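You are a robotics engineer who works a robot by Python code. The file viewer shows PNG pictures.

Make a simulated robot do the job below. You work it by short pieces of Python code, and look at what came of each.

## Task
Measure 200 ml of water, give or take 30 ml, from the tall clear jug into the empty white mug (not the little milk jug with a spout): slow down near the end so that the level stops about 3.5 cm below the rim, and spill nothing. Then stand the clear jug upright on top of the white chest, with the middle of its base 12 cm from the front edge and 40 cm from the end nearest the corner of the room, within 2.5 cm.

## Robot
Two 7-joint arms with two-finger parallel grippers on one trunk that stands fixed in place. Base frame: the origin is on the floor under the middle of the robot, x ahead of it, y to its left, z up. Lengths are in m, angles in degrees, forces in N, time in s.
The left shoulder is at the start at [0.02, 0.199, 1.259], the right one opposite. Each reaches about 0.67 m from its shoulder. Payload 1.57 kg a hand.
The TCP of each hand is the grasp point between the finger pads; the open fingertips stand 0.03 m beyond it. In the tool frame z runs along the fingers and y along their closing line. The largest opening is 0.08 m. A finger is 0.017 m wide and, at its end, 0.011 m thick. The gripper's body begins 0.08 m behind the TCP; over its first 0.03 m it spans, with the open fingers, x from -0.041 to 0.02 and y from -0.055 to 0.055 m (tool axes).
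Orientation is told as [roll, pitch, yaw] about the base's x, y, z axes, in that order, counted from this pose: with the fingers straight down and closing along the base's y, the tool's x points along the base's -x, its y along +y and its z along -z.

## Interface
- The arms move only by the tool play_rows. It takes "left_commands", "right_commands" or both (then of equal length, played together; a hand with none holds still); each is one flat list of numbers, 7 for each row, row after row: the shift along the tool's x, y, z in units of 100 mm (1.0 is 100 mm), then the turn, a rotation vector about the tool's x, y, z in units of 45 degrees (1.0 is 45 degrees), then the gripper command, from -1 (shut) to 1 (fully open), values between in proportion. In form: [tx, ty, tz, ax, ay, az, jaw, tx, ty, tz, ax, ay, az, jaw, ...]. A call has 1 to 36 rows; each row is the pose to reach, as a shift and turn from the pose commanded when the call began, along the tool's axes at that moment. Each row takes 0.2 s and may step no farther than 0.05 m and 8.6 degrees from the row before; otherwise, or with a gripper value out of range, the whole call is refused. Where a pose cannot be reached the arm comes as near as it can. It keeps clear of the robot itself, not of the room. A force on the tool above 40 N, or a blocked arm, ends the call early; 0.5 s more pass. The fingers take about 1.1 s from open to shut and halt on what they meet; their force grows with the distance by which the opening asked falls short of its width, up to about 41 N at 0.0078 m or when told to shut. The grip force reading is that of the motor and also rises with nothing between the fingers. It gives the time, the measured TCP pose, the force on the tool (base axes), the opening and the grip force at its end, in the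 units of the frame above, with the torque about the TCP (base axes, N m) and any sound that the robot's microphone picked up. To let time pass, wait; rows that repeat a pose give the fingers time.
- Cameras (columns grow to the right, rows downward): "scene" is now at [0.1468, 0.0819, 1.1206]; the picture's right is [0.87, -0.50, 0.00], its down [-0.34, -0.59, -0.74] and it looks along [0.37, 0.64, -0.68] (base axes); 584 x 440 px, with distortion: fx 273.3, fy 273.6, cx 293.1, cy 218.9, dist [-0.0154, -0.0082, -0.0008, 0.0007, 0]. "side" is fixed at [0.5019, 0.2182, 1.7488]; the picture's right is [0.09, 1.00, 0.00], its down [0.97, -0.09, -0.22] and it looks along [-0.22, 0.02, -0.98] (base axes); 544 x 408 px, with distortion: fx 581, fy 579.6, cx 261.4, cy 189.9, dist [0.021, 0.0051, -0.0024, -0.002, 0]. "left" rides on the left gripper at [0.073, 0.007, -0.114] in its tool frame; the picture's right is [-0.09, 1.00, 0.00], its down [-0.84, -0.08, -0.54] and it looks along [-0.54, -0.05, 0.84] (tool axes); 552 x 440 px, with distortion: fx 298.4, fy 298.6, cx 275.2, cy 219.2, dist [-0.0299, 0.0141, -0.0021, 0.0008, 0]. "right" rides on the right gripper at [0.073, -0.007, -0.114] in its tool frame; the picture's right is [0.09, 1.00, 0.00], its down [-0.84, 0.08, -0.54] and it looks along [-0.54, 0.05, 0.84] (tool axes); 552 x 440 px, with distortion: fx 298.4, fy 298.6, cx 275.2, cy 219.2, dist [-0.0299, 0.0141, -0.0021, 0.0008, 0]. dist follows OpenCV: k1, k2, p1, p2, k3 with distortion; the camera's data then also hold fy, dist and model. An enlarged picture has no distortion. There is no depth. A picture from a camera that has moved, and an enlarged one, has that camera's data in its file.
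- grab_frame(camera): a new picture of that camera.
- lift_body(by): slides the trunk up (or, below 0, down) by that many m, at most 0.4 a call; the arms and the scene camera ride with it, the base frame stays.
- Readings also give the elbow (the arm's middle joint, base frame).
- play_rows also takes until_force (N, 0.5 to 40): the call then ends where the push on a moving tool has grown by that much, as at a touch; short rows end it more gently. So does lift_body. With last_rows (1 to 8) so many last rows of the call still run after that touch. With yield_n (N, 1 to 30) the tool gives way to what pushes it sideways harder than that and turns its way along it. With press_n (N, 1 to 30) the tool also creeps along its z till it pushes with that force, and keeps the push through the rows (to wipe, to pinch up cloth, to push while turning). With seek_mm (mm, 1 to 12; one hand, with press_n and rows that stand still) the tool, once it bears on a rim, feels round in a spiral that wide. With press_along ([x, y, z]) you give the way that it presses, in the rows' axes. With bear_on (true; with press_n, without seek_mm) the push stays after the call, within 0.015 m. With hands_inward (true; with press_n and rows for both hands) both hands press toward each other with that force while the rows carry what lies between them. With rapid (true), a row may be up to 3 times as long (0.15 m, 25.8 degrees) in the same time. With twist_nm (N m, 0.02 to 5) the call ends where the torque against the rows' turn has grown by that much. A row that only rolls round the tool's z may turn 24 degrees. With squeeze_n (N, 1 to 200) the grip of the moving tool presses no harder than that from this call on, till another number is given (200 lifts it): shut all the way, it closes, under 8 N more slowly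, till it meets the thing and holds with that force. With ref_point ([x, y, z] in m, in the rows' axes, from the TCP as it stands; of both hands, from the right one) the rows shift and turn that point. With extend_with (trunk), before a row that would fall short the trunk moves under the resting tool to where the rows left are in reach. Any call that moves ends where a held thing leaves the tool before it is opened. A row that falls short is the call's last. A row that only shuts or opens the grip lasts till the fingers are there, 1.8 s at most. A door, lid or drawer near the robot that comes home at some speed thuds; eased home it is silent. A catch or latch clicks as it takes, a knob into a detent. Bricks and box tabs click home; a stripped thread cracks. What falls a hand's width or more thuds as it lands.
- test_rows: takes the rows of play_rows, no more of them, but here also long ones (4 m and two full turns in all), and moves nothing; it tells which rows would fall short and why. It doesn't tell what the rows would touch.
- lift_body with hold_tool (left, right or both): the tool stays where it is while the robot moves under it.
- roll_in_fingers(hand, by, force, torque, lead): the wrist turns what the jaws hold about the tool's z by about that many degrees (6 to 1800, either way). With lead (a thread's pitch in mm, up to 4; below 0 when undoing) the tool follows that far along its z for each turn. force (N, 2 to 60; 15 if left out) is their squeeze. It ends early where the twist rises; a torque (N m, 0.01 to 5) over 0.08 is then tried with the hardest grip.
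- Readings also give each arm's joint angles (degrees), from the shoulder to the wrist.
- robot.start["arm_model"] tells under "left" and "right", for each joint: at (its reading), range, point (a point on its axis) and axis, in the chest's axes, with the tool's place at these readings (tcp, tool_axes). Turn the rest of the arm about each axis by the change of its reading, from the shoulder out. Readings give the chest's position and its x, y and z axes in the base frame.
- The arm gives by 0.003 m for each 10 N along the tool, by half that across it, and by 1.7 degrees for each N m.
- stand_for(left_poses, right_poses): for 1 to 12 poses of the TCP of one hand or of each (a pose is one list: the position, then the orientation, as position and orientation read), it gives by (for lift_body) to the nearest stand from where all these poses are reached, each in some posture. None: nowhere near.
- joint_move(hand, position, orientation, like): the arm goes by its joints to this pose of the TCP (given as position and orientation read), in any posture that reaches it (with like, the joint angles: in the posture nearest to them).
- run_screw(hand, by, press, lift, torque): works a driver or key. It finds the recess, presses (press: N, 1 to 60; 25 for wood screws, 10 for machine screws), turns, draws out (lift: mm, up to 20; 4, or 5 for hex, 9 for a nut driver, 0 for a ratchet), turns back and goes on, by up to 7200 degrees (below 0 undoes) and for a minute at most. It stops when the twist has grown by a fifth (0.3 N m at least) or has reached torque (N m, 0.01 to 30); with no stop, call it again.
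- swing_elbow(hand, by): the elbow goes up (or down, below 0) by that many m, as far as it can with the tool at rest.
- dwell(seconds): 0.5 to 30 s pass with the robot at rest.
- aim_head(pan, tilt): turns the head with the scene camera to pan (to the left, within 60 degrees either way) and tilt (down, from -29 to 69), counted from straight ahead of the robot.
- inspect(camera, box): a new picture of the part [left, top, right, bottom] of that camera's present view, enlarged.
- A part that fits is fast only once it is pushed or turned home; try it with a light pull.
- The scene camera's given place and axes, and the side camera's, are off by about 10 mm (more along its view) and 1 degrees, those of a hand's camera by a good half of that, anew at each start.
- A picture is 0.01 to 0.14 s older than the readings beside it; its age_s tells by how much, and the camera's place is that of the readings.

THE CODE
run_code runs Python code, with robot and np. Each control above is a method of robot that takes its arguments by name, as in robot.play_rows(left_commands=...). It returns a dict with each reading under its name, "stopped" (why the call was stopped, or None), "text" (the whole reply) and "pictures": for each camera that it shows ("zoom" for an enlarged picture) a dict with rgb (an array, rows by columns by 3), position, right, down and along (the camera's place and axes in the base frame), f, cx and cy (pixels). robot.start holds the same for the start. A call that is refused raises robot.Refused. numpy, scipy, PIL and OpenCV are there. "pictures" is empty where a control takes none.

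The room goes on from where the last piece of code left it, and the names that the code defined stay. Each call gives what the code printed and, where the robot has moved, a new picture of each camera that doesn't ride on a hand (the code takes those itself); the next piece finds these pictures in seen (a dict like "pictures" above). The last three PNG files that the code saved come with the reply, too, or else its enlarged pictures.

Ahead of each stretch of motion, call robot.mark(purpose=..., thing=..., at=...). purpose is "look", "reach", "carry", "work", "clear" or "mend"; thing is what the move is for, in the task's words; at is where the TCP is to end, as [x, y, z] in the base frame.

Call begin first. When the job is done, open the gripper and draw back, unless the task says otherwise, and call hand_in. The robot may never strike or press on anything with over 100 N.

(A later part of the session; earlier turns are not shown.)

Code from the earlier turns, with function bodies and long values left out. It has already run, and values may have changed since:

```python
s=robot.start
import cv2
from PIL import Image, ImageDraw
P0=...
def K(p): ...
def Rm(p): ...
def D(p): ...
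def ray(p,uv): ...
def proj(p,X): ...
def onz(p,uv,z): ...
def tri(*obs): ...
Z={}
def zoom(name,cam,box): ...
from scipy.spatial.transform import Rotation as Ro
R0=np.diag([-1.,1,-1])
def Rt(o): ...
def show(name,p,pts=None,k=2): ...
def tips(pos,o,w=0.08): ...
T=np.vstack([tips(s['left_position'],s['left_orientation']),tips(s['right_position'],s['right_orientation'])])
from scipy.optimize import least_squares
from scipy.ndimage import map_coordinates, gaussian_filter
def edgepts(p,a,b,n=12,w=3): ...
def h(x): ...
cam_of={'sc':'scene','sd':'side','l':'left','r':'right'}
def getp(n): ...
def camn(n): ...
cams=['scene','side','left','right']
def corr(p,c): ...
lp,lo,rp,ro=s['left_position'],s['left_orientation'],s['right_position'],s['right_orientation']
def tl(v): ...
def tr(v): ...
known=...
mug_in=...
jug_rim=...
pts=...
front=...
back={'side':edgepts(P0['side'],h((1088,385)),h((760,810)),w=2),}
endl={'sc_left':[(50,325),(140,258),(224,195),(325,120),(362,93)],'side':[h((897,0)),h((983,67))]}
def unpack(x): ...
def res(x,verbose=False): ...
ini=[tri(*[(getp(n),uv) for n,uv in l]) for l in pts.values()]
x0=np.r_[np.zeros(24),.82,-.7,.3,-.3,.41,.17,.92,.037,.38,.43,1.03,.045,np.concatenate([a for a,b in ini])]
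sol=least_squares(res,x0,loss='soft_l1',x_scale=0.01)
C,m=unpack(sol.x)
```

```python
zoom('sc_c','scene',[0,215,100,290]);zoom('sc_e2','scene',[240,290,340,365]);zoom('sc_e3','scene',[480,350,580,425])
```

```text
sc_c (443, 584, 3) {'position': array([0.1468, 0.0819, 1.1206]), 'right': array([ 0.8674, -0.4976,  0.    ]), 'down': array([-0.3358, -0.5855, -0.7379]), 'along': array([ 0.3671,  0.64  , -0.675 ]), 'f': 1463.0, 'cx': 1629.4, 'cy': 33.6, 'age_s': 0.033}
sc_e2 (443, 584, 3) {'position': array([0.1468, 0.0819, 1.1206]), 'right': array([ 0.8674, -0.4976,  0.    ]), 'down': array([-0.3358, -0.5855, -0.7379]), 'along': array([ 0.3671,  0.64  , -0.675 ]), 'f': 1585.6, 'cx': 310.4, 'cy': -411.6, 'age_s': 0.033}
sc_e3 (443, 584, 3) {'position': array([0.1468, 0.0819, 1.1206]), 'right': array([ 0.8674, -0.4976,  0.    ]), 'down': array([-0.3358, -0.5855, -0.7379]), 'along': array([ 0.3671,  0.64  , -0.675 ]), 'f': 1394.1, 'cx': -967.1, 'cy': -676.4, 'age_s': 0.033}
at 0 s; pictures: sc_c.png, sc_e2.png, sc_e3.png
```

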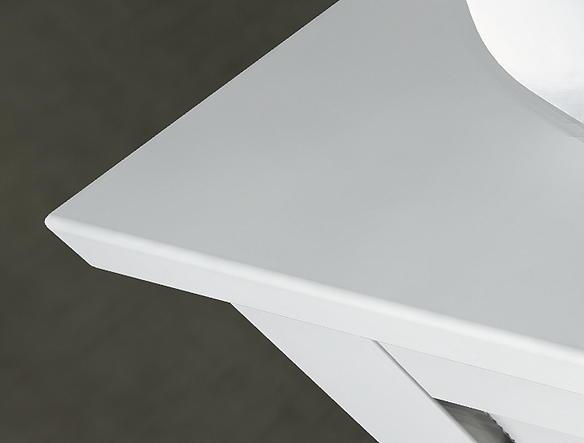

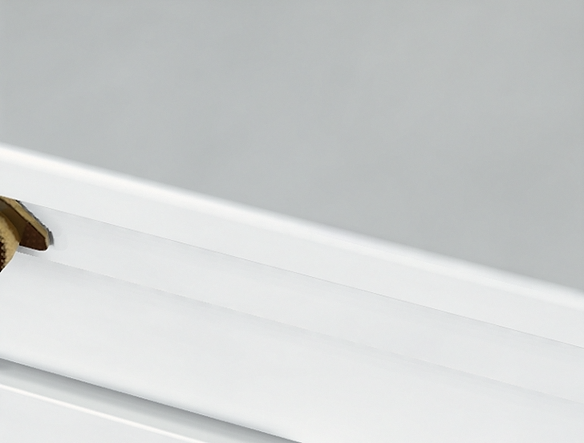

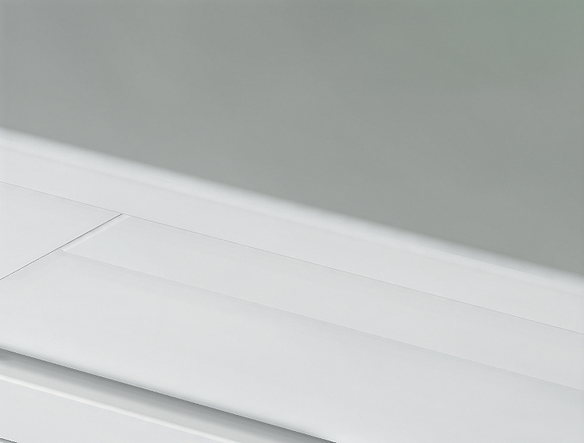

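```python
pts['stain1']=pts['stain1'][:2]
del front['sc_left'],front['scene']
front['sc_c']=[(50,219),(300,285),(580,358)];front['sc_e2']=[(2,150),(300,226),(580,298)];front['sc_e3']=[(2,135),(300,210),(580,284)]
endl['sc_c']=[(47,217),(200,101),(336,1)]
sol=least_squares(res,sol.x,loss='soft_l1',x_scale=0.01); res(sol.x,True)
C,m=unpack(sol.x)
for c in cams: print(c,C[c][:3],np.degrees(C[c][3:]))
print(m,np.degrees(m[1]))
G=lambda n:corr(getp(n),C[camn(n)])
zt,ang,df,de,mx,my,mz,mr,jx,jy,jz,jr=m[:12]
U=np.array([np.cos(ang),np.sin(ang),0]);V=np.array([-np.sin(ang),np.cos(ang),0]);corner=U*de+V*df+[0,0,zt]
def ch(X): X=np.array(X)-corner; return np.array([X@U,X@V,X[2]])
def bs(u,v,z=0): return corner+U*u+V*v+np.array([0,0,z])
print('corner',corner,'target',bs(.4,.12),'mug',ch([mx,my,mz]),'jug',ch([jx,jy,jz]),'spout',ch(m[12:15]))
print('back',[ch(onz(G('side'),uv,zt)) for uv in back['side'][::3]])
sp=m[12:15]-[jx,jy,jz]; print(sp,np.linalg.norm(sp[:2]),np.degrees(np.arctan2(sp[1],sp[0])))
# handle direction
for uv,z in(((145,355),.95),((145,355),.97),((228,250),.98)):
    q=onz(G('sd_jug'),uv,z)-[jx,jy,0];print(q,np.linalg.norm(q[:2]),np.degrees(np.arctan2(q[1],q[0])))
print('kettle base',[ch(onz(G('scene'),h(uv),zt+.01)) for uv in((262,345),(340,380),(444,330))],'milk',ch(onz(G('scene'),h((225,450)),zt+.02)))
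print('pot',[ch(onz(G('scene'),h(uv),zt+.005)) for uv in((992,400),(1100,462))])
print('green',ch(onz(G('side'),h((255,692)),zt+.09)),'mughandle',ch(onz(G('sd_mug'),(200,203),zt+.06)))
```

```text
known [-0.2, 0.1, -0.2, -0.4, 0.2, 0.3, -0.4, 0.1, -1.3, -2.1, 0.4, 0.7, 2.6, 0.2, -0.7, 0.6, 0.3, -0.2, -0.6, -0.5, -0.1, -0.6, 0.4, -0.5, 0.6, -0.5, 0.1, 0.6, -0.6, 0.1, 0.3, 0.7, 0.5, -0.9, -0.7, -0.3]
mugsd_mug [-0.3, -0.3, 0.3, -0.8]
mugsc_mug [0.2, 0.4, -0.0, -0.6, -0.3, -0.1, 0.2, 0.5, -0.2, -0.4, -0.3, -0.3]
mugr_mug [0.6, 1.3, 0.3, -0.4, -0.8, 0.6, 0.4, 0.2]
mugl_mug [-0.0, -0.4, -0.1, -0.0, 0.1, 0.4]
jugsd_jug [0.1, 0.1, -0.2, 1.1, 1.7, 0.2, -0.1, 0.2, 0.3]
jugsc_f [-0.7, -0.9, 0.1, 0.6, 0.4, -0.2, -0.6, -0.8]
jugl_jug [-0.5, 0.6, -0.4, -0.3, -0.6, 0.0, -0.3]
spout [0.3, 0.3, 0.1, -0.2, 0.2, 0.2, -0.1, -0.5, -0.4]
stain1 [0.1, -0.6, 0.1, -0.1, 0.8, 0.0]
stain2 [0.4, -0.3, 0.0, -0.2, 0.8, 0.0, -0.1, -0.4, -0.2]
frontside [0.9, 0.5, 0.4, 0.5, 0.3, -0.1, 0.0, 0.2, 0.0, 0.0, -0.2, -0.2]
frontleft [-0.2, -0.1, -0.2, -0.1, -0.1, -0.0, 0.1, 0.2, 0.1, 0.3, 0.2, 0.1]
frontright [-0.5, -0.5, -0.3, -0.5, -0.5, -0.5, -0.2, -0.3, -0.1, 0.0, -0.1, 0.1]
frontsc_c [-0.5, 0.0, 0.4]
frontsc_e2 [0.1, 0.0, 0.1]
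frontsc_e3 [0.3, 0.1, 0.5]
endsc_left [0.5, 0.4, 0.1, -0.0, 0.3]
endside [-1.3, 1.2]
endsc_c [-0.1, -0.6, -0.5]
scene [-0.0126  0.005   0.0032] [ 0.8086 -0.6319 -0.3029]
side [ 0.003  -0.0026 -0.0043] [ 0.3022 -0.6153  0.4587]
left [ 0.0083 -0.0015  0.0057] [ 0.0263 -0.5062 -0.4559]
right [ 0.0003 -0.0089  0.0064] [ 0.5043 -0.3111  0.5853]
[ 0.7985 -0.7858  0.299  -0.4543  0.4074  0.1953  0.8932  0.0363  0.3818  0.4586  1.0091  0.049   0.337   0.5031  1.0081  0.5333  0.0926  0.7985  0.4577
  0.125   0.7985] -45.02409265851184
corner [-0.1096  0.5327  0.7985] target [0.258  0.3345 0.7985] mug [0.6041 0.1273 0.0947] jug [0.3997 0.2953 0.2106] spout [0.3366 0.295  0.2096]
back [array([0.1955, 0.4495, 0.    ]), array([0.3164, 0.4486, 0.    ]), array([0.4327, 0.4486, 0.    ]), array([0.5445, 0.4484, 0.    ])]
[-0.0449  0.0444 -0.001 ] 0.06314728882042063 135.25895710332068
[ 0.079  -0.0746  0.95  ] 0.10869498132414002 -43.37579085111787
[ 0.08   -0.0787  0.97  ] 0.11221731973465258 -44.531425193093405
[ 0.0345 -0.0352  0.98  ] 0.049240068948354504 -45.58625849567212
kettle base [array([0.0583, 0.2228, 0.01  ]), array([0.1677, 0.1917, 0.01  ]), array([0.2238, 0.2945, 0.01  ])] milk [0.1416 0.0789 0.02  ]
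pot [array([0.7507, 0.3218, 0.005 ]), array([0.8169, 0.2574, 0.005 ])]
green [0.8015 0.1008 0.09  ] mughandle [0.6736 0.1031 0.06  ]
at 0 s; pictures: none, as the robot has not moved
```

```python
zoom('sc_h','scene',[320,65,395,175]); zoom('sd_h','side',[352,222,416,286])
def ortho(p,o,ex,ey,xr,yr,k=4000,name='o',grid=.02):
    xs=np.arange(xr[0],xr[1],1/k);ys=np.arange(yr[1],yr[0],-1/k);XX,YY=np.meshgrid(xs,ys)
    W=np.array(o)+XX[...,None]*np.array(ex)+YY[...,None]*np.array(ey)
    uv=proj(p,W.reshape(-1,3)).reshape(*XX.shape,2).astype(np.float32)
    im=Image.fromarray(cv2.remap(p['rgb'],uv[...,0],uv[...,1],cv2.INTER_CUBIC)); d=ImageDraw.Draw(im)
    for x in np.arange(np.ceil(xr[0]/grid)*grid,xr[1],grid):
        d.text(((x-xr[0])*k+2,2),'%d'%round(x*1000),fill=(255,255,0))
        for y in np.arange(np.ceil(yr[0]/grid)*grid,yr[1],grid):
            a,b=(x-xr[0])*k,(yr[1]-y)*k; d.line([a-3,b,a+3,b],fill=(255,0,0));d.line([a,b-3,a,b+3],fill=(255,0,0))
    for y in np.arange(np.ceil(yr[0]/grid)*grid,yr[1],grid): d.text((2,(yr[1]-y)*k),'%d'%round(y*1000),fill=(255,255,0))
    im.save(name+'.png')
J0=np.array([jx,jy,zt]);ez=np.array([0,0,1.])
ortho(G('sc_jug'),J0,U,ez,(-.08,.13),(-.03,.24),name='o_jug')
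```

```text
sc_h (443, 584, 3) {'position': array([0.1468, 0.0819, 1.1206]), 'right': array([ 0.8674, -0.4976,  0.    ]), 'down': array([-0.3358, -0.5855, -0.7379]), 'along': array([ 0.3671,  0.64  , -0.675 ]), 'f': 1091.0, 'cx': 33.5, 'cy': 617.8, 'age_s': 0.033}
sd_h (410, 544, 3) {'position': array([0.5019, 0.2182, 1.7488]), 'right': array([0.0879, 0.9961, 0.    ]), 'down': array([ 0.9725, -0.0859, -0.2165]), 'along': array([-0.2157,  0.019 , -0.9763]), 'f': 3703.4, 'cx': -509.8, 'cy': -205.5, 'age_s': 0.077}
at 0 s; pictures: sc_h.png, sd_h.png, o_jug.png
```

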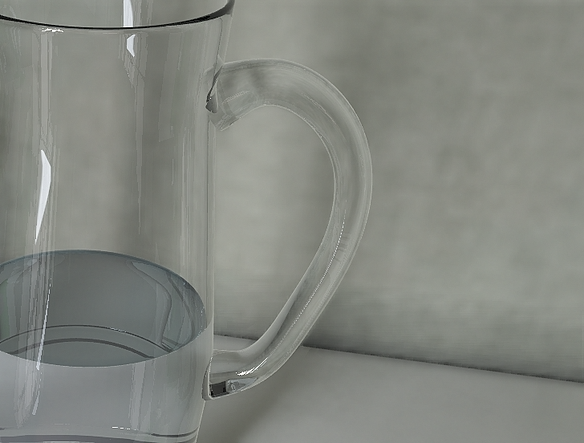

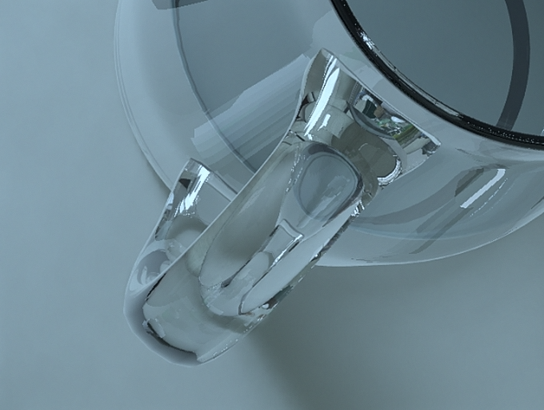

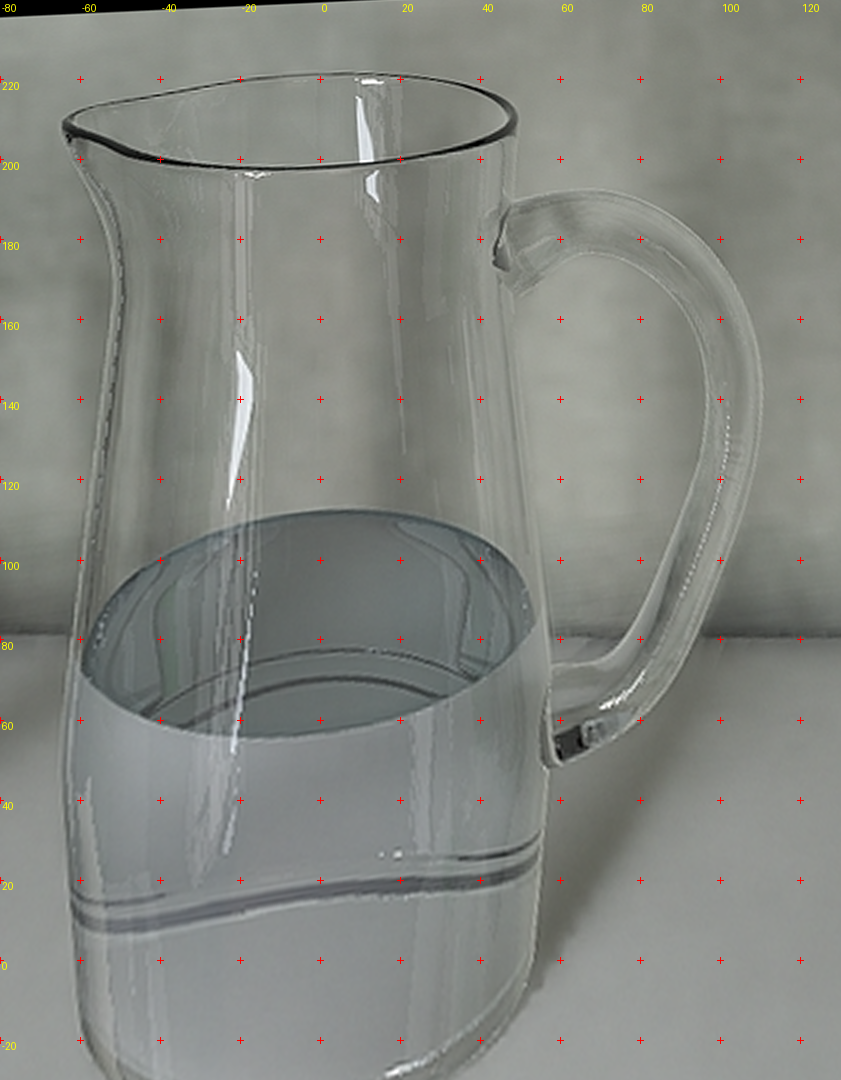

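```python
ortho(G('sd_h'),J0+[0,0,.165],U,V,(.03,.13),(-.04,.04),k=8000,name='o_top',grid=.01)
ortho(G('sc_h'),J0,U,ez,(.03,.13),(.04,.21),k=6000,name='o_h',grid=.01)
zoom('sd_green','side',[85,305,185,395])
# water surface circle in scene
def fitcirc(obs,x0):
    def f(x):
        r=[]
        for p,l in obs:
            for uv in l:
                q=onz(p,uv,x[2]); r.append(np.linalg.norm(q[:2]-x[:2])-x[3])
        return r
    so=least_squares(f,x0); return so.x,np.round(so.fun*1000,1)
w,e=fitcirc([(G('sc_jug'),[(174,268),(190,243),(220,231),(250,228),(290,233),(320,247),(334,272),(310,294),(260,303),(215,297),(185,284)]),(G('sd_jug'),[(240,104),(290,117),(325,148),(343,185),(346,220),(338,255)]),(G('l_jug'),[(130,160),(150,118),(195,85),(250,71),(300,85),(330,125)])],[jx,jy,.885,.054]);print(w,e,ch(w[:3]))
```

```text
sd_green (410, 544, 3) {'position': array([0.5019, 0.2182, 1.7488]), 'right': array([0.0879, 0.9961, 0.    ]), 'down': array([ 0.9725, -0.0859, -0.2165]), 'along': array([-0.2157,  0.019 , -0.9763]), 'f': 2638.2, 'cx': 843.6, 'cy': -523.2, 'age_s': 0.077}
[0.3813 0.4598 0.8856 0.0546] [ 0.3 -1.  -0.3 -0.4 -0.7 -1.3  0.1 -0.5 -1.6 -1.7  0.  -0.1  0.3  0.4  0.8  1.   2.2  1.9  2.1  0.2  0.2 -0.2 -1.7] [0.3986 0.2957 0.0871]
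at 0 s; pictures: o_top.png, o_h.png, sd_green.png
```

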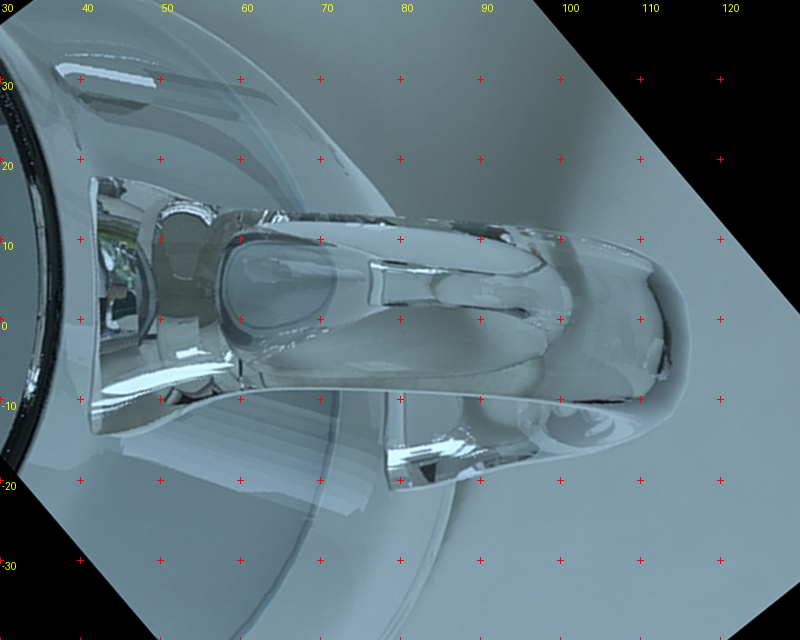

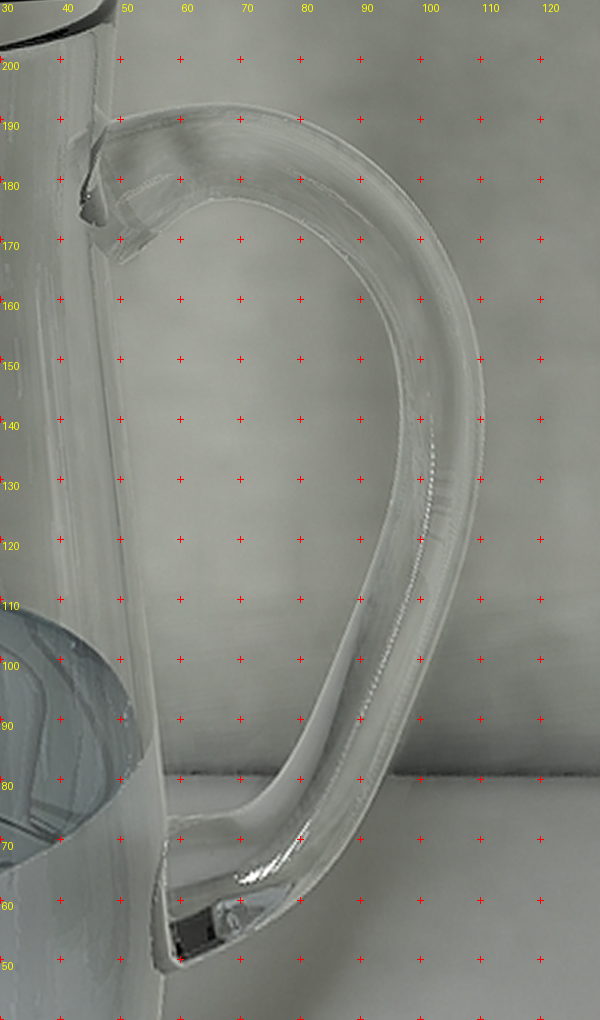

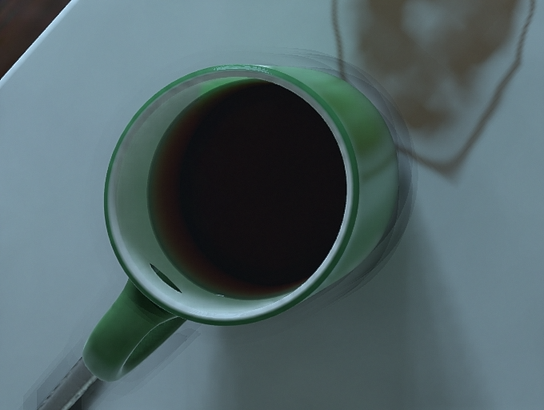

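```python
from scipy.optimize import brentq
pz=np.array([.008,.012,.02,.05,.087,.13,.17,.19,.21]);pr=np.array([.045,.052,.055,.0565,.0542,.0495,.0452,.0452,.0475])
gx,gy,gz=np.meshgrid(np.arange(-.066,.066,.0015)+.0003,np.arange(-.06,.06,.0015),np.arange(.00875,.21,.0015),indexing='ij')
rr=np.hypot(gx,gy);aa=np.arctan2(gy,gx)
rad=np.interp(gz,pz,pr)+.014*np.clip((gz-.165)/.045,0,1)**2*np.exp(-(aa/.45)**2)
ins=rr<rad; WX,WZ=gx[ins],gz[ins]; dv=.0015**3*1e6
V0=(WZ<.0871).sum()*dv; print('V0',V0,'cap',len(WZ)*dv)
zz=np.linspace(.1,.21,50); wall=np.interp(zz,pz,pr)+.014*np.clip((zz-.165)/.045,0,1)**2
def cap(th,neck=False):
    t=np.radians(th); hh=zz*np.cos(t)-wall*np.sin(t); lev=hh.max() if neck else hh[-1]
    return ((WZ*np.cos(t)-WX*np.sin(t))<lev).sum()*dv
for th in range(54,84,2): print(th,round(cap(th)),round(cap(th,True)))
def Rz(a): return Ro.from_euler('z',a,degrees=True).as_matrix()
def Ry(a): return Ro.from_euler('y',a,degrees=True).as_matrix()
def Tm(R,p): T=np.eye(4);T[:3,:3]=R;T[:3,3]=p;return T
def grasp(al=50,be=15,r=.0995,z=.115):
    a,b=np.radians([al,be]);B=np.array([-np.sin(b),0,np.cos(b)]);hd=np.array([0,-1.,0])
    zt_=np.cos(a)*hd-np.sin(a)*B; xt=-(np.sin(a)*hd+np.cos(a)*B)
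    return Tm(np.c_[xt,np.cross(zt_,xt),zt_],[-r,0,z])
LIP=np.array([.063,0,.2095])
def jug_up(p,phi): return Tm(Rz(phi),p)
def jug_lip(p,phi,th): R=Rz(phi)@Ry(th); return Tm(R,np.array(p)-R@LIP)
def pose6(T): return list(map(float,T[:3,3]))+list(map(float,Ro.from_matrix(T[:3,:3]@R0).as_euler('xyz',degrees=True)))
def Tpose(p,o): return Tm(Rt(o),p)
def rows(Tc,Ts,jaws):
    out=[];jaws=np.broadcast_to(jaws,len(Ts))
    for T,j in zip(Ts,jaws):
        d=np.linalg.inv(Tc)@T; out+=list(d[:3,3]*10)+list(np.degrees(Ro.from_matrix(d[:3,:3]).as_rotvec())/45)+[j]
    return [float(x) for x in out]
cmd={'left':Tpose(lp,[0,0,0]),'right':Tpose(rp,[0,0,0])}
Tg=grasp(); TJ0=jug_up(J0,135.2); M=np.array([mx,my,mz])
def dirv(a): return np.array([np.cos(np.radians(a)),np.sin(np.radians(a)),0])
phi=87
keys=[TJ0@Tg@Tm(np.eye(3),[0,0,-.08]),TJ0@Tg,jug_up(J0+[0,0,.06],135)@Tg,jug_up([.39,.30,zt+.125],110)@Tg,jug_lip([.40,.19,zt+.32],phi,10)@Tg,jug_lip([.40,.185,zt+.22],phi,35)@Tg,
 jug_lip(M-.012*dirv(phi)+[0,0,.04],phi,55)@Tg,jug_lip(M-.012*dirv(phi)+[0,0,.022],phi,65)@Tg,jug_lip(M-.012*dirv(phi)+[0,0,.022],phi,78)@Tg]
for T in keys: print(np.round(pose6(T),3),'wrist',T[:3,3]-.21*T[:3,2])
print(robot.test_rows(left_commands=rows(cmd['left'],keys[:4],0))['text'])
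print(robot.stand_for(left_poses=[pose6(T) for T in keys])['text'])
```

```text
V0 755.449875 cap 1671.8096249999999
54 1040 1040
56 982 983
58 917 922
60 844 857
62 765 788
64 683 718
66 602 649
68 522 581
70 445 515
72 370 450
74 301 390
76 235 334
78 177 280
80 123 232
82 77 186
[  0.427   0.341   0.973  19.279 -38.381  32.947] wrist [0.3619 0.2157 1.1281]
[  0.452   0.389   0.914  19.279 -38.381  32.947] wrist [0.3868 0.2634 1.0689]
[  0.452   0.388   0.974  19.279 -38.381  32.747] wrist [0.3862 0.2634 1.1289]
[  0.424   0.207   1.039  19.279 -38.381   7.747] wrist [0.3114 0.1212 1.1939]
[  0.391   0.014   1.054   6.515 -39.817  -7.183] wrist [0.2552 0.0069 1.214 ]
[  0.39   -0.002   1.034 -25.414 -37.159  13.013] wrist [0.2583 0.06   1.1855]
[  0.398   0.013   1.012 -47.606 -29.499  25.341] wrist [0.2684 0.1233 1.1354]
[  0.399   0.029   1.023 -57.268 -24.404  29.732] wrist [0.2703 0.1594 1.126 ]
[  0.4     0.057   1.055 -68.678 -16.967  33.783] wrist [0.2728 0.2075 1.1276]
left hand would fall short: row 4 (row 4: the arm would meet the other arm; short by 0.011 m and 1.0 degrees; the last pose is in reach with the trunk moved by -0.1 m; with extend_with the robot looks for a place from which the rows are in reach)
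by: None
at 0 s; pictures: scene, side
```

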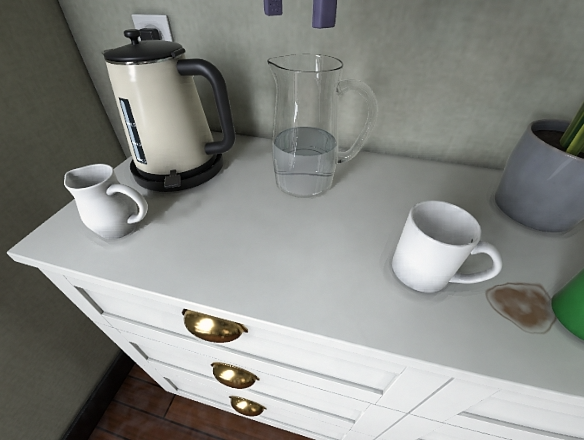

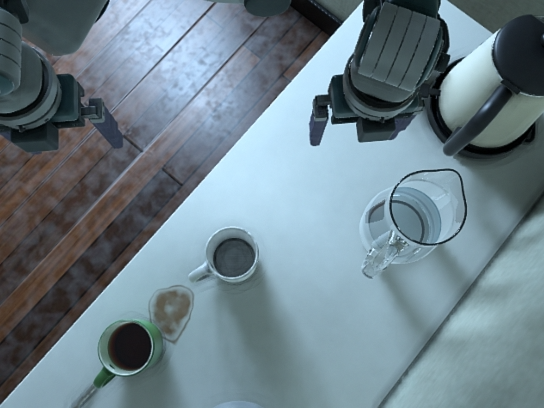

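```python
TR=Tpose([.30,-.22,1.15],[0,0,40])
for i,T in enumerate(keys):
    print(i,robot.stand_for(left_poses=[pose6(T)],right_poses=[pose6(TR)])['text'])
def interp(A,B,f):
    R=A[:3,:3]@Ro.from_rotvec(f*Ro.from_matrix(A[:3,:3].T@B[:3,:3]).as_rotvec()).as_matrix()
    return Tm(R,A[:3,3]*(1-f)+B[:3,3]*f)
r=robot.test_rows(left_commands=rows(cmd['left'],keys,0),right_commands=rows(cmd['right'],[TR]*len(keys),1));print(r['text']);print(r.keys())
```

```text
0 by: 0.1
1 by: None
2 by: 0.1
3 by: 0.1
4 by: 0.2
5 by: 0.1
6 by: 0.1
7 by: 0.1
8 by: 0.1
left hand would fall short: row 5 (row 5: the arm would meet the other arm; short by 0.033 m and 4.0 degrees; another posture of the arm reaches the last pose; with extend_with the robot looks for a place from which the rows are in reach)
right hand would fall short: row 1, 2, 3, 4, 5 (row 1: the arm would meet the robot's body; short by 0.157 m and 25.0 degrees; the last pose is in reach with the trunk moved by 0.1 m; with extend_with the robot looks for a place from which the rows are in reach)
dict_keys(['stopped', 'text', 'left hand would fall short', 'right hand would fall short', 'pictures'])
at 0 s; pictures: scene, side
```

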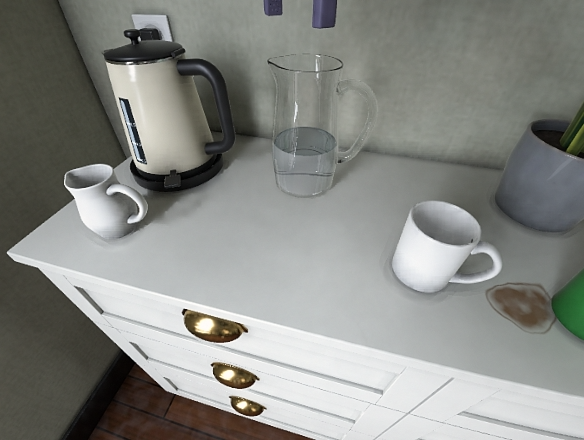

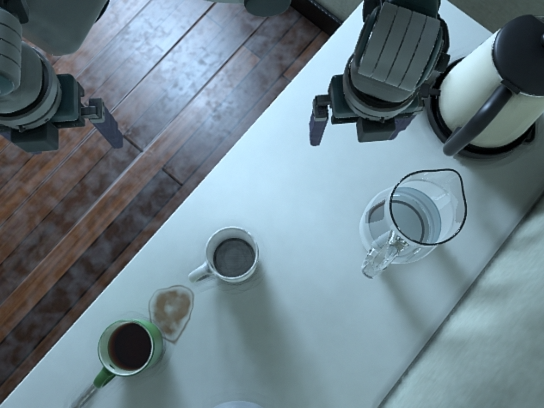

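```python
AM=s['arm_model'];chest=np.array(s['chest position'])
def fk(hand,q,ch_=None,allp=False):
    a=AM[hand];T=np.eye(4);ps=[]
    for i in range(7):
        p=np.array(a['point'][i]);ax=np.array(a['axis'][i]);ax/=np.linalg.norm(ax)
        ps.append(T[:3,:3]@p+T[:3,3])
        R=Ro.from_rotvec(ax*np.radians(q[i]-a['at'][i])).as_matrix();T=T@Tm(R,p-R@p)
    u,_,vt=np.linalg.svd(np.array(a['tool_axes']).T)
    T=T@Tm(u@vt,a['tcp']);c=chest if ch_ is None else ch_;T[:3,3]+=c
    return (T,np.array(ps)+c) if allp else T
def ik(hand,T,q0,ch_=None,w=.0002):
    rg=np.array(AM[hand]['range']);q0=np.clip(q0,rg[:,0]+.1,rg[:,1]-.1)
    def f(q):
        A=fk(hand,q,ch_);return np.r_[(A[:3,3]-T[:3,3])*10,Ro.from_matrix(A[:3,:3]@T[:3,:3].T).as_rotvec()*2,(q-q0)*w]
    so=least_squares(f,q0,bounds=(rg[:,0],rg[:,1]));return so.x,np.linalg.norm(so.fun[:6])
qr=np.array(s['right_joint angles']);ql=np.array(s['left_joint angles'])
for d in ([0,45,0,0,0,0,0],[0,55,0,0,0,0,0],[-10,50,0,0,0,-10,0],[-20,45,0,0,0,-20,0]):
    T,ps=fk('right',qr+d,allp=True);print(d,np.round(pose6(T),2),ps[3])
    way=[fk('right',qr+np.array(d)*f) for f in(.25,.5,.75,1)]
    print(robot.test_rows(right_commands=rows(cmd['right'],way,1))['text'])
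q=ql
for T in keys:
    q,e=ik('left',T,q);print(np.round(q),round(e,4),fk('left',q,allp=True)[1][3])
```

```text
[0, 45, 0, 0, 0, 0, 0] [  0.38  -0.23   1.14  -0.06   0.03 -45.02] [ 0.2116 -0.3445  1.2693]
every row is in reach
[0, 55, 0, 0, 0, 0, 0] [  0.37  -0.29   1.14  -0.05   0.03 -55.02] [ 0.1834 -0.3754  1.2693]
every row is in reach
[-10, 50, 0, 0, 0, -10, 0] [  0.38  -0.23   1.08   2.24   6.01 -50.43] [ 0.1972 -0.3606  1.2383]
every row is in reach
[-20, 45, 0, 0, 0, -20, 0] [  0.37  -0.18   1.02   5.5   13.19 -46.74] [ 0.2035 -0.3445  1.2034]
every row is in reach
[ 48.  40. -57.  89.  17. -98.  75.] 0.0002 [0.1755 0.3368 1.1374]
[ 47.  36. -59.  64.  15. -77.  71.] 0.0001 [0.1808 0.3221 1.1286]
[ 51.  42. -56.  77.  19. -88.  68.] 0.0 [0.1791 0.3423 1.1488]
[  55.   33.  -62.  110.   20. -110.   67.] 0.0001 [0.2026 0.3095 1.1473]
[  57.    9.  -69.  110.   20. -109.   68.] 0.0 [0.2275 0.2139 1.1376]
[ 44.  19. -60. 117.  20. -86.  75.] 0.0001 [0.1933 0.2555 1.1017]
[ 31.  30. -51. 116.  26. -58.  76.] 0.0001 [0.1474 0.3024 1.083 ]
[ 28.  37. -47. 117.  34. -45.  75.] 0.0 [0.13   0.3277 1.088 ]
[ 26.  47. -44. 117.  52. -29.  72.] 0.0001 [0.1145 0.3628 1.1101]
at 0 s; pictures: scene, side
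```

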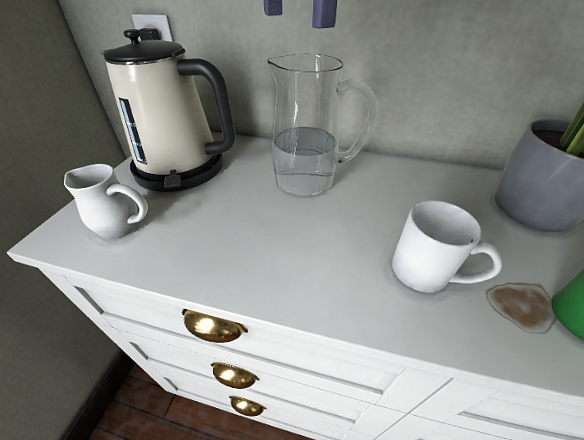

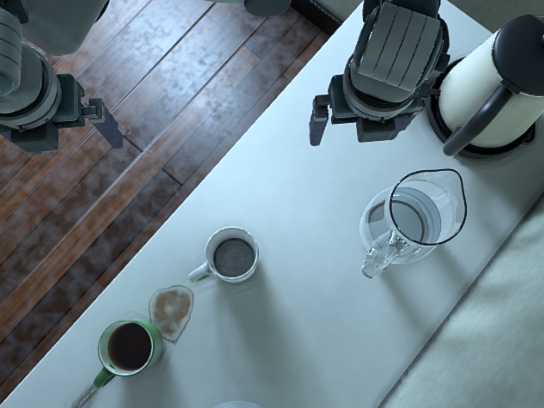

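```python
from scipy.interpolate import CubicSpline, PchipInterpolator
def mj(n): t=np.arange(1,n+1)/n; return 10*t**3-15*t**4+6*t**5
def cs(n): t=np.arange(1,n+1)/n; return .5-.5*np.cos(np.pi*t)
def path(Ts,n,prof=cs,kn=None):
    P=np.array([T[:3,3] for T in Ts]);rv=np.array([Ro.from_matrix(Ts[0][:3,:3].T@T[:3,:3]).as_rotvec() for T in Ts])
    X=np.c_[P,rv*.15]
    if kn is None: kn=np.r_[0,np.cumsum(np.linalg.norm(np.diff(X,axis=0),axis=1))];kn/=kn[-1]
    f=PchipInterpolator(kn,X)
    return [Tm(Ts[0][:3,:3]@Ro.from_rotvec(x[3:]/.15).as_matrix(),x[:3]) for x in f(prof(n))]
gm,e=fitcirc([(G('sd_green'),[(105,200),(140,103),(235,65),(325,100),(359,190),(325,282),(230,325),(140,290)]),(G('right'),[h(x) for x in[(468,525),(515,490),(566,522),(520,561)]])],[.53,.04,.89,.042]);print('green',gm,e)
th_=np.linspace(0,2*np.pi,48,endpoint=False)
oz=np.r_[0,.01,np.arange(.02,.211,.01)];orr=np.interp(oz,[0,.01,.05,.087,.13,.17,.19,.21],[.054,.058,.06,.0575,.0525,.048,.048,.05])
JP=np.array([[(r+.014*np.clip((z-.165)/.045,0,1)**2*np.exp(-(((a+np.pi)%(2*np.pi)-np.pi)/.45)**2))*np.cos(a),r*np.sin(a),z] for z,r in zip(oz,orr) for a in th_]+[[-r,y,z] for r,z in((.06,.05),(.08,.06),(.095,.08),(.107,.115),(.11,.14),(.1,.175),(.07,.192)) for y in(-.011,.011)])
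mh=bs(.660,.108)
OBS={'mug':(mx,my,.042,mz),'mugh':(mh[0],mh[1],.02,zt+.088),'green':(gm[0],gm[1],gm[3]+.002,gm[2]),'kettle':(*bs(.135,.28)[:2],.135,zt+.26),'milk':(*bs(.15,.08)[:2],.075,zt+.11),'pot':(*bs(.83,.33)[:2],.10,zt+.6)}
def clear(TJ,P=JP):
    W=P@TJ[:3,:3].T+TJ[:3,3];o={}
    for k,(x,y,r,z) in OBS.items():
        o[k]=round(float(np.hypot(np.maximum(np.hypot(W[:,0]-x,W[:,1]-y)-r,0),np.maximum(W[:,2]-z,0)).min()),3)
    v=(W-corner)@V; o['table']=round(float(np.hypot(np.maximum(-v,0),np.maximum(W[:,2]-zt,0)).min()),3);o['wall']=round(float(.45-v.max()),3)
    return o
def jug_base(p,phi,th): return Tm(Rz(phi)@Ry(th),p)
phi=87
PL=M-.013*dirv(phi)
jk=[TJ0,jug_up(J0+[-.003,-.008,.05],134),jug_base([.385,.335,zt+.135],116,6),jug_base([.395,.17,zt+.155],97,22),jug_lip(PL+[0,0,.125],phi,42),jug_lip(PL+[0,0,.05],phi,55)]
jp=path(jk,30)
for T in jp[1::2]: print(np.round(T[:3,3],3),clear(T))
for th,hh in((60,.032),(63,.026),(66,.022),(75,.018)): print(th,clear(jug_lip(PL+[0,0,hh],phi,th)))
TRp=Tpose([.37,-.21,1.14],[0,0,15])
Tpre=TJ0@Tg@Tm(np.eye(3),[0,0,-.07])
via=interp(cmd['left'],Tpre,.65);via[:3,3]=[.382,.318,1.035]
TJF=jug_up(bs(.4,.12),135)
full=[via,Tpre,TJ0@Tg]+[T@Tg for T in jp[5::3]]+[jug_lip(PL+[0,0,.022],phi,t)@Tg for t in(65,78,62)]+[T@Tg for T in(jk[5],jk[4],jug_base([.37,.15,zt+.155],97,22),jug_base([.28,.30,zt+.12],125,3),jug_up(bs(.4,.12,.03),135),TJF)]+[TJF@Tg@Tm(np.eye(3),[0,0,-.1])]
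print(len(full),robot.test_rows(left_commands=rows(cmd['left'],full,0),right_commands=rows(cmd['right'],[interp(cmd['right'],TRp,.5)]+[TRp]*(len(full)-1),1))['text'])
```

```text
green [0.5304 0.0362 0.8919 0.0393] [ 0.5  1.9  0.2  0.8  0.6  1.2  0.4  0.6 -0.8 -2.5 -0.6 -2.2]
[0.381 0.458 0.806] {'mug': 0.145, 'mugh': 0.216, 'green': 0.309, 'kettle': 0.066, 'milk': 0.194, 'pot': 0.221, 'table': 0.007, 'wall': 0.095}
[0.38  0.456 0.827] {'mug': 0.147, 'mugh': 0.218, 'green': 0.309, 'kettle': 0.067, 'milk': 0.193, 'pot': 0.221, 'table': 0.029, 'wall': 0.098}
[0.379 0.448 0.855] {'mug': 0.143, 'mugh': 0.215, 'green': 0.307, 'kettle': 0.071, 'milk': 0.193, 'pot': 0.217, 'table': 0.056, 'wall': 0.104}
[0.38  0.424 0.886] {'mug': 0.13, 'mugh': 0.2, 'green': 0.293, 'kettle': 0.093, 'milk': 0.198, 'pot': 0.205, 'table': 0.087, 'wall': 0.121}
[0.383 0.378 0.917] {'mug': 0.092, 'mugh': 0.17, 'green': 0.265, 'kettle': 0.127, 'milk': 0.213, 'pot': 0.19, 'table': 0.116, 'wall': 0.151}
[0.386 0.325 0.936] {'mug': 0.06, 'mugh': 0.128, 'green': 0.233, 'kettle': 0.168, 'milk': 0.237, 'pot': 0.184, 'table': 0.131, 'wall': 0.185}
[0.39  0.267 0.946] {'mug': 0.061, 'mugh': 0.092, 'green': 0.188, 'kettle': 0.201, 'milk': 0.269, 'pot': 0.176, 'table': 0.137, 'wall': 0.215}
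[0.394 0.205 0.952] {'mug': 0.047, 'mugh': 0.079, 'green': 0.145, 'kettle': 0.235, 'milk': 0.305, 'pot': 0.161, 'table': 0.137, 'wall': 0.238}
[0.395 0.145 0.952] {'mug': 0.037, 'mugh': 0.054, 'green': 0.109, 'kettle': 0.269, 'milk': 0.341, 'pot': 0.157, 'table': 0.131, 'wall': 0.263}
[0.396 0.083 0.941] {'mug': 0.032, 'mugh': 0.03, 'green': 0.072, 'kettle': 0.31, 'milk': 0.376, 'pot': 0.162, 'table': 0.116, 'wall': 0.292}
[0.397 0.033 0.924] {'mug': 0.058, 'mugh': 0.042, 'green': 0.047, 'kettle': 0.345, 'milk': 0.394, 'pot': 0.162, 'table': 0.095, 'wall': 0.313}
[0.397 0.001 0.908] {'mug': 0.068, 'mugh': 0.052, 'green': 0.04, 'kettle': 0.364, 'milk': 0.397, 'pot': 0.16, 'table': 0.074, 'wall': 0.323}
[ 0.397 -0.016  0.892] {'mug': 0.061, 'mugh': 0.046, 'green': 0.037, 'kettle': 0.368, 'milk': 0.388, 'pot': 0.159, 'table': 0.054, 'wall': 0.323}
[ 0.396 -0.023  0.879] {'mug': 0.045, 'mugh': 0.032, 'green': 0.034, 'kettle': 0.366, 'milk': 0.378, 'pot': 0.158, 'table': 0.038, 'wall': 0.32}
[ 0.396 -0.025  0.875] {'mug': 0.038, 'mugh': 0.027, 'green': 0.034, 'kettle': 0.366, 'milk': 0.376, 'pot': 0.158, 'table': 0.034, 'wall': 0.319}
60 {'mug': 0.028, 'mugh': 0.02, 'green': 0.034, 'kettle': 0.365, 'milk': 0.371, 'pot': 0.157, 'table': 0.033, 'wall': 0.317}
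63 {'mug': 0.025, 'mugh': 0.018, 'green': 0.034, 'kettle': 0.364, 'milk': 0.37, 'pot': 0.157, 'table': 0.037, 'wall': 0.316}
66 {'mug': 0.021, 'mugh': 0.019, 'green': 0.035, 'kettle': 0.363, 'milk': 0.368, 'pot': 0.156, 'table': 0.043, 'wall': 0.314}
75 {'mug': 0.017, 'mugh': 0.024, 'green': 0.042, 'kettle': 0.358, 'milk': 0.364, 'pot': 0.155, 'table': 0.07, 'wall': 0.309}
22 every row is in reach
at 0 s; pictures: scene, side
```

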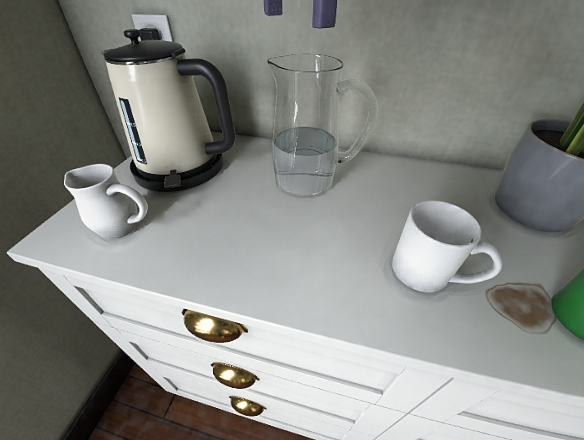

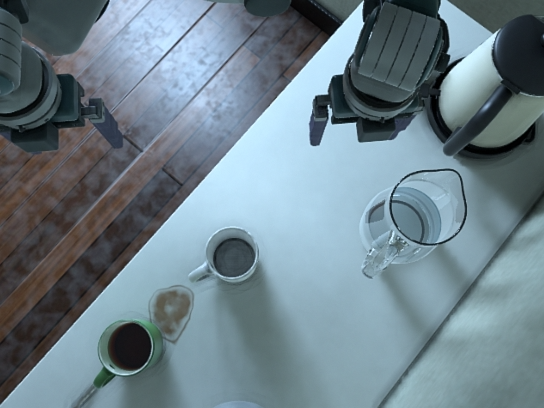

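```python
def brief(r,hand='left'):
    print('t',r['clock'],'stop',r['stopped'],'pos',r[hand+'_position'],'ori',r[hand+'_orientation'],'F',r[hand+'_contact_force'],'M',r[hand+'_moment'],'w',r[hand+'_width'],'g',r[hand+'_grasp_force'],'q',r[hand+'_joint angles'],'chest',r.get('chest position'))
def go(Ts,jaw,TsR=None,**kw):
    a=dict(left_commands=rows(cmd['left'],Ts,jaw))
    if TsR is not None: a['right_commands']=rows(cmd['right'],TsR,1)
    r=robot.play_rows(**a,**kw)
    if r['stopped'] is None:
        cmd['left']=Ts[-1].copy()
        if TsR is not None: cmd['right']=TsR[-1].copy()
    else: cmd['left']=Tpose(r['left_position'],r['left_orientation'])
    return r
def meas(r): return Tpose(r['left_position'],r['left_orientation'])
n=14
pl=path([cmd['left'],via,Tpre],n); prr=path([cmd['right'],TRp],n)
robot.mark(purpose='reach',thing='tall clear jug',at=pose6(Tpre)[:3])
r=go(pl,np.interp(np.arange(n),[0,7],[.9,-.15]),prr); print(r['text']); print(np.round(pose6(Tpre),4))
def pic(cam): return corr(robot.grab_frame(camera=cam)['pictures'][cam],C[cam])
HC=np.array([[-r_,0,z] for r_,z in((.048,.18),(.068,.185),(.088,.175),(.1,.158),(.1035,.14),(.101,.12),(.0995,.115),(.098,.11),(.0945,.1),(.0905,.09),(.083,.072),(.07,.061),(.057,.059))])
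RIM=np.array([[.049*np.cos(a),.049*np.sin(a),.2105] for a in th_ if abs((a+np.pi)%(2*np.pi)-np.pi)>.7]+[LIP])
def ap(T,P): return np.atleast_2d(P)@T[:3,:3].T+T[:3,3]
p=pic('left');pL1=p; show('l1',p,ap(TJ0,np.vstack([HC,RIM,JP[:48]])))
```

```text
clock: 2.4
left_position: [0.385, 0.3158, 1.032]
left_orientation: [14.9, -24.3, 22.7]
left_contact_force: [1.0, 1.1, 0.1]
left_moment: [0.0, 0.0, 0.03]
left_width: 0.0344
left_grasp_force: 0.0
left_joint angles: [56.0, 53.0, -55.2, 108.2, 44.1, -106.6, 65.8]
left_elbow: [0.1623, 0.3786, 1.179]
right_position: [0.3404, -0.1137, 1.1408]
right_orientation: [-0.1, 0.0, 9.0]
right_contact_force: [-0.6, -1.0, 0.5]
right_moment: [0.03, 0.02, 0.0]
right_width: 0.0801
right_grasp_force: 0.0
right_joint angles: [89.4, 29.0, -67.4, 97.4, -87.5, 112.2, -120.4]
right_elbow: [0.2394, -0.2934, 1.2636]
left joints allow a turn about the tool's z of: [250.0, -110.0]
right joints allow a turn about the tool's z of: [30.0, -50.0]
trunk travel left (down, up): [-0.633, 0.607]
chest position: [-0.0011, 0.0007, 1.2562]
chest axes: [[1.0, -0.0001, 0.0], [0.0001, 1.0, -0.0006], [0.0, 0.0006, 1.0]]
head pan, tilt: [60.2, 42.5]
stops so far: 1
stopped in row 10 (right hand): the arm was blocked (arm near the robot's body); the commanded pose is now the measured one
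[  0.4306   0.3468   0.9653  19.279  -38.3808  32.9471]
at 2 s; pictures: scene, side, l1.png
```

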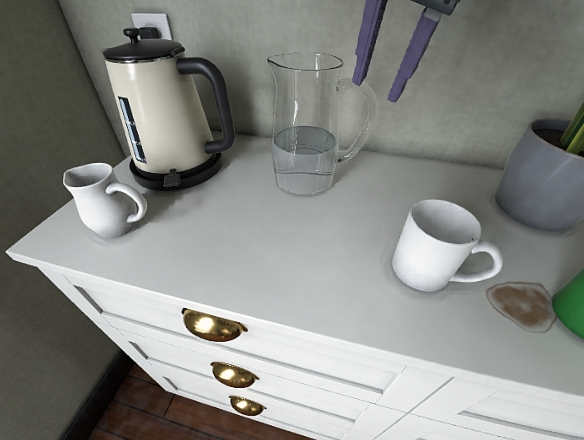

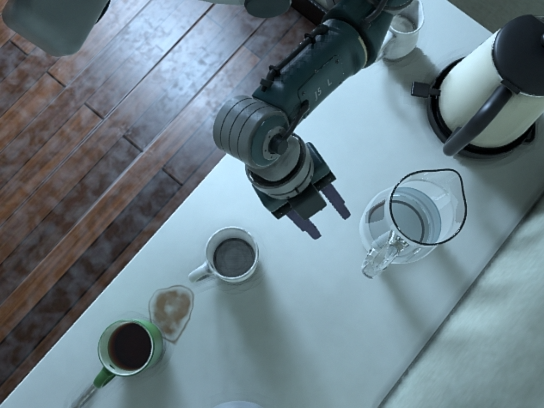

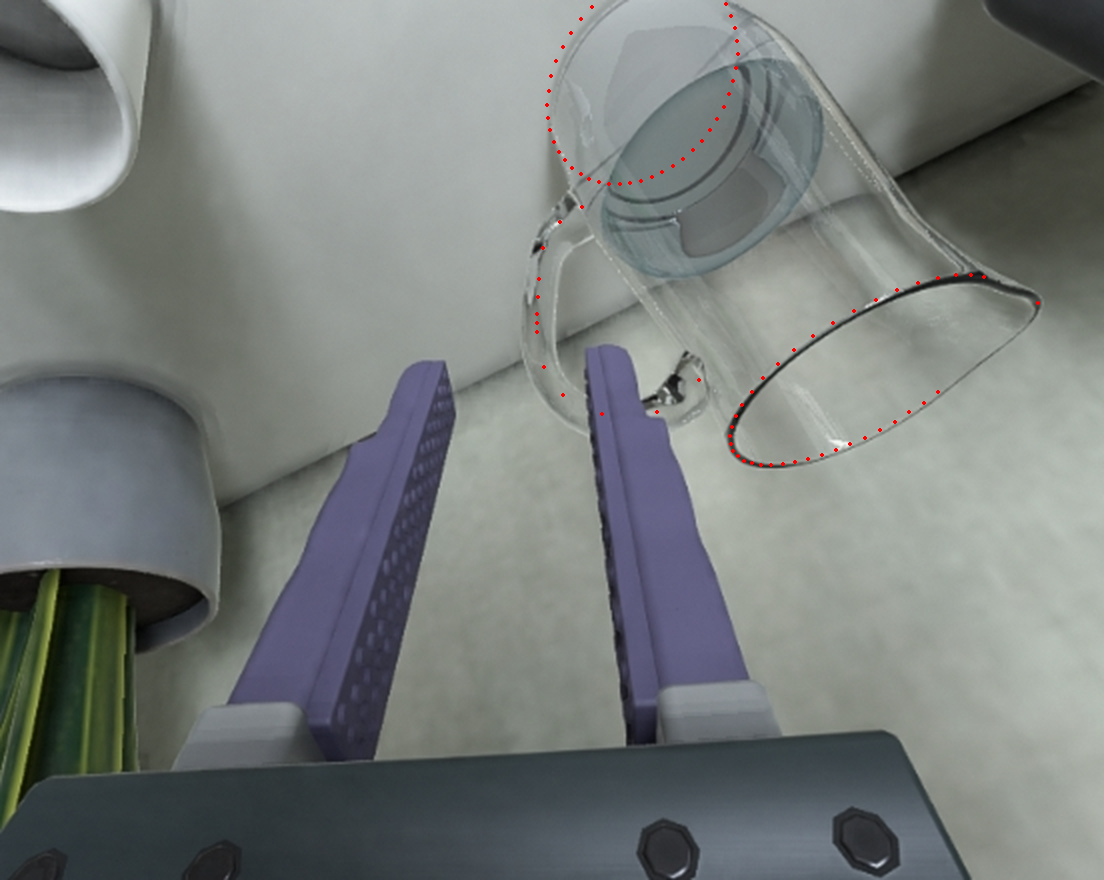

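```python
cmd['right']=Tpose(r['right_position'],r['right_orientation'])
TG0=TJ0@Tg
n=13
pl=path([cmd['left'],TG0@Tm(np.eye(3),[0,0,-.075]),TG0@Tm(np.eye(3),[0,0,-.04]),TG0],n)
for tp,to in(([.37,-.21,1.14],[0,0,15]),([.39,-.19,1.13],[0,0,0]),([.39,-.20,1.12],[0,0,-10]),([.39,-.21,1.12],[0,0,-25])):
    prr=path([cmd['right'],Tpose(tp,to)],n)
    print(tp,to,robot.test_rows(left_commands=rows(cmd['left'],pl,-.15),right_commands=rows(cmd['right'],prr,1))['text'])
    print(np.round(ik('right',Tpose(tp,to),np.array(r['right_joint angles']))[0]))
z=corr(robot.inspect(camera='left',box=[245,80,380,240])['pictures']['zoom'],C['left']);show('l1z',z,ap(TJ0,np.vstack([HC,RIM,JP[:48]])))
```

```text
[0.37, -0.21, 1.14] [0, 0, 15] every row is in reach
[  89.   43.  -67.   91.  -91.  112. -147.]
[0.39, -0.19, 1.13] [0, 0, 0] every row is in reach
[  89.   37.  -69.   83.  -93.  110. -134.]
[0.39, -0.2, 1.12] [0, 0, -10] every row is in reach
[  87.   39.  -69.   84.  -94.  109. -125.]
[0.39, -0.21, 1.12] [0, 0, -25] every row is in reach
[  87.   40.  -69.   84.  -94.  109. -112.]
at 2 s; pictures: scene, side, l1z.png
```

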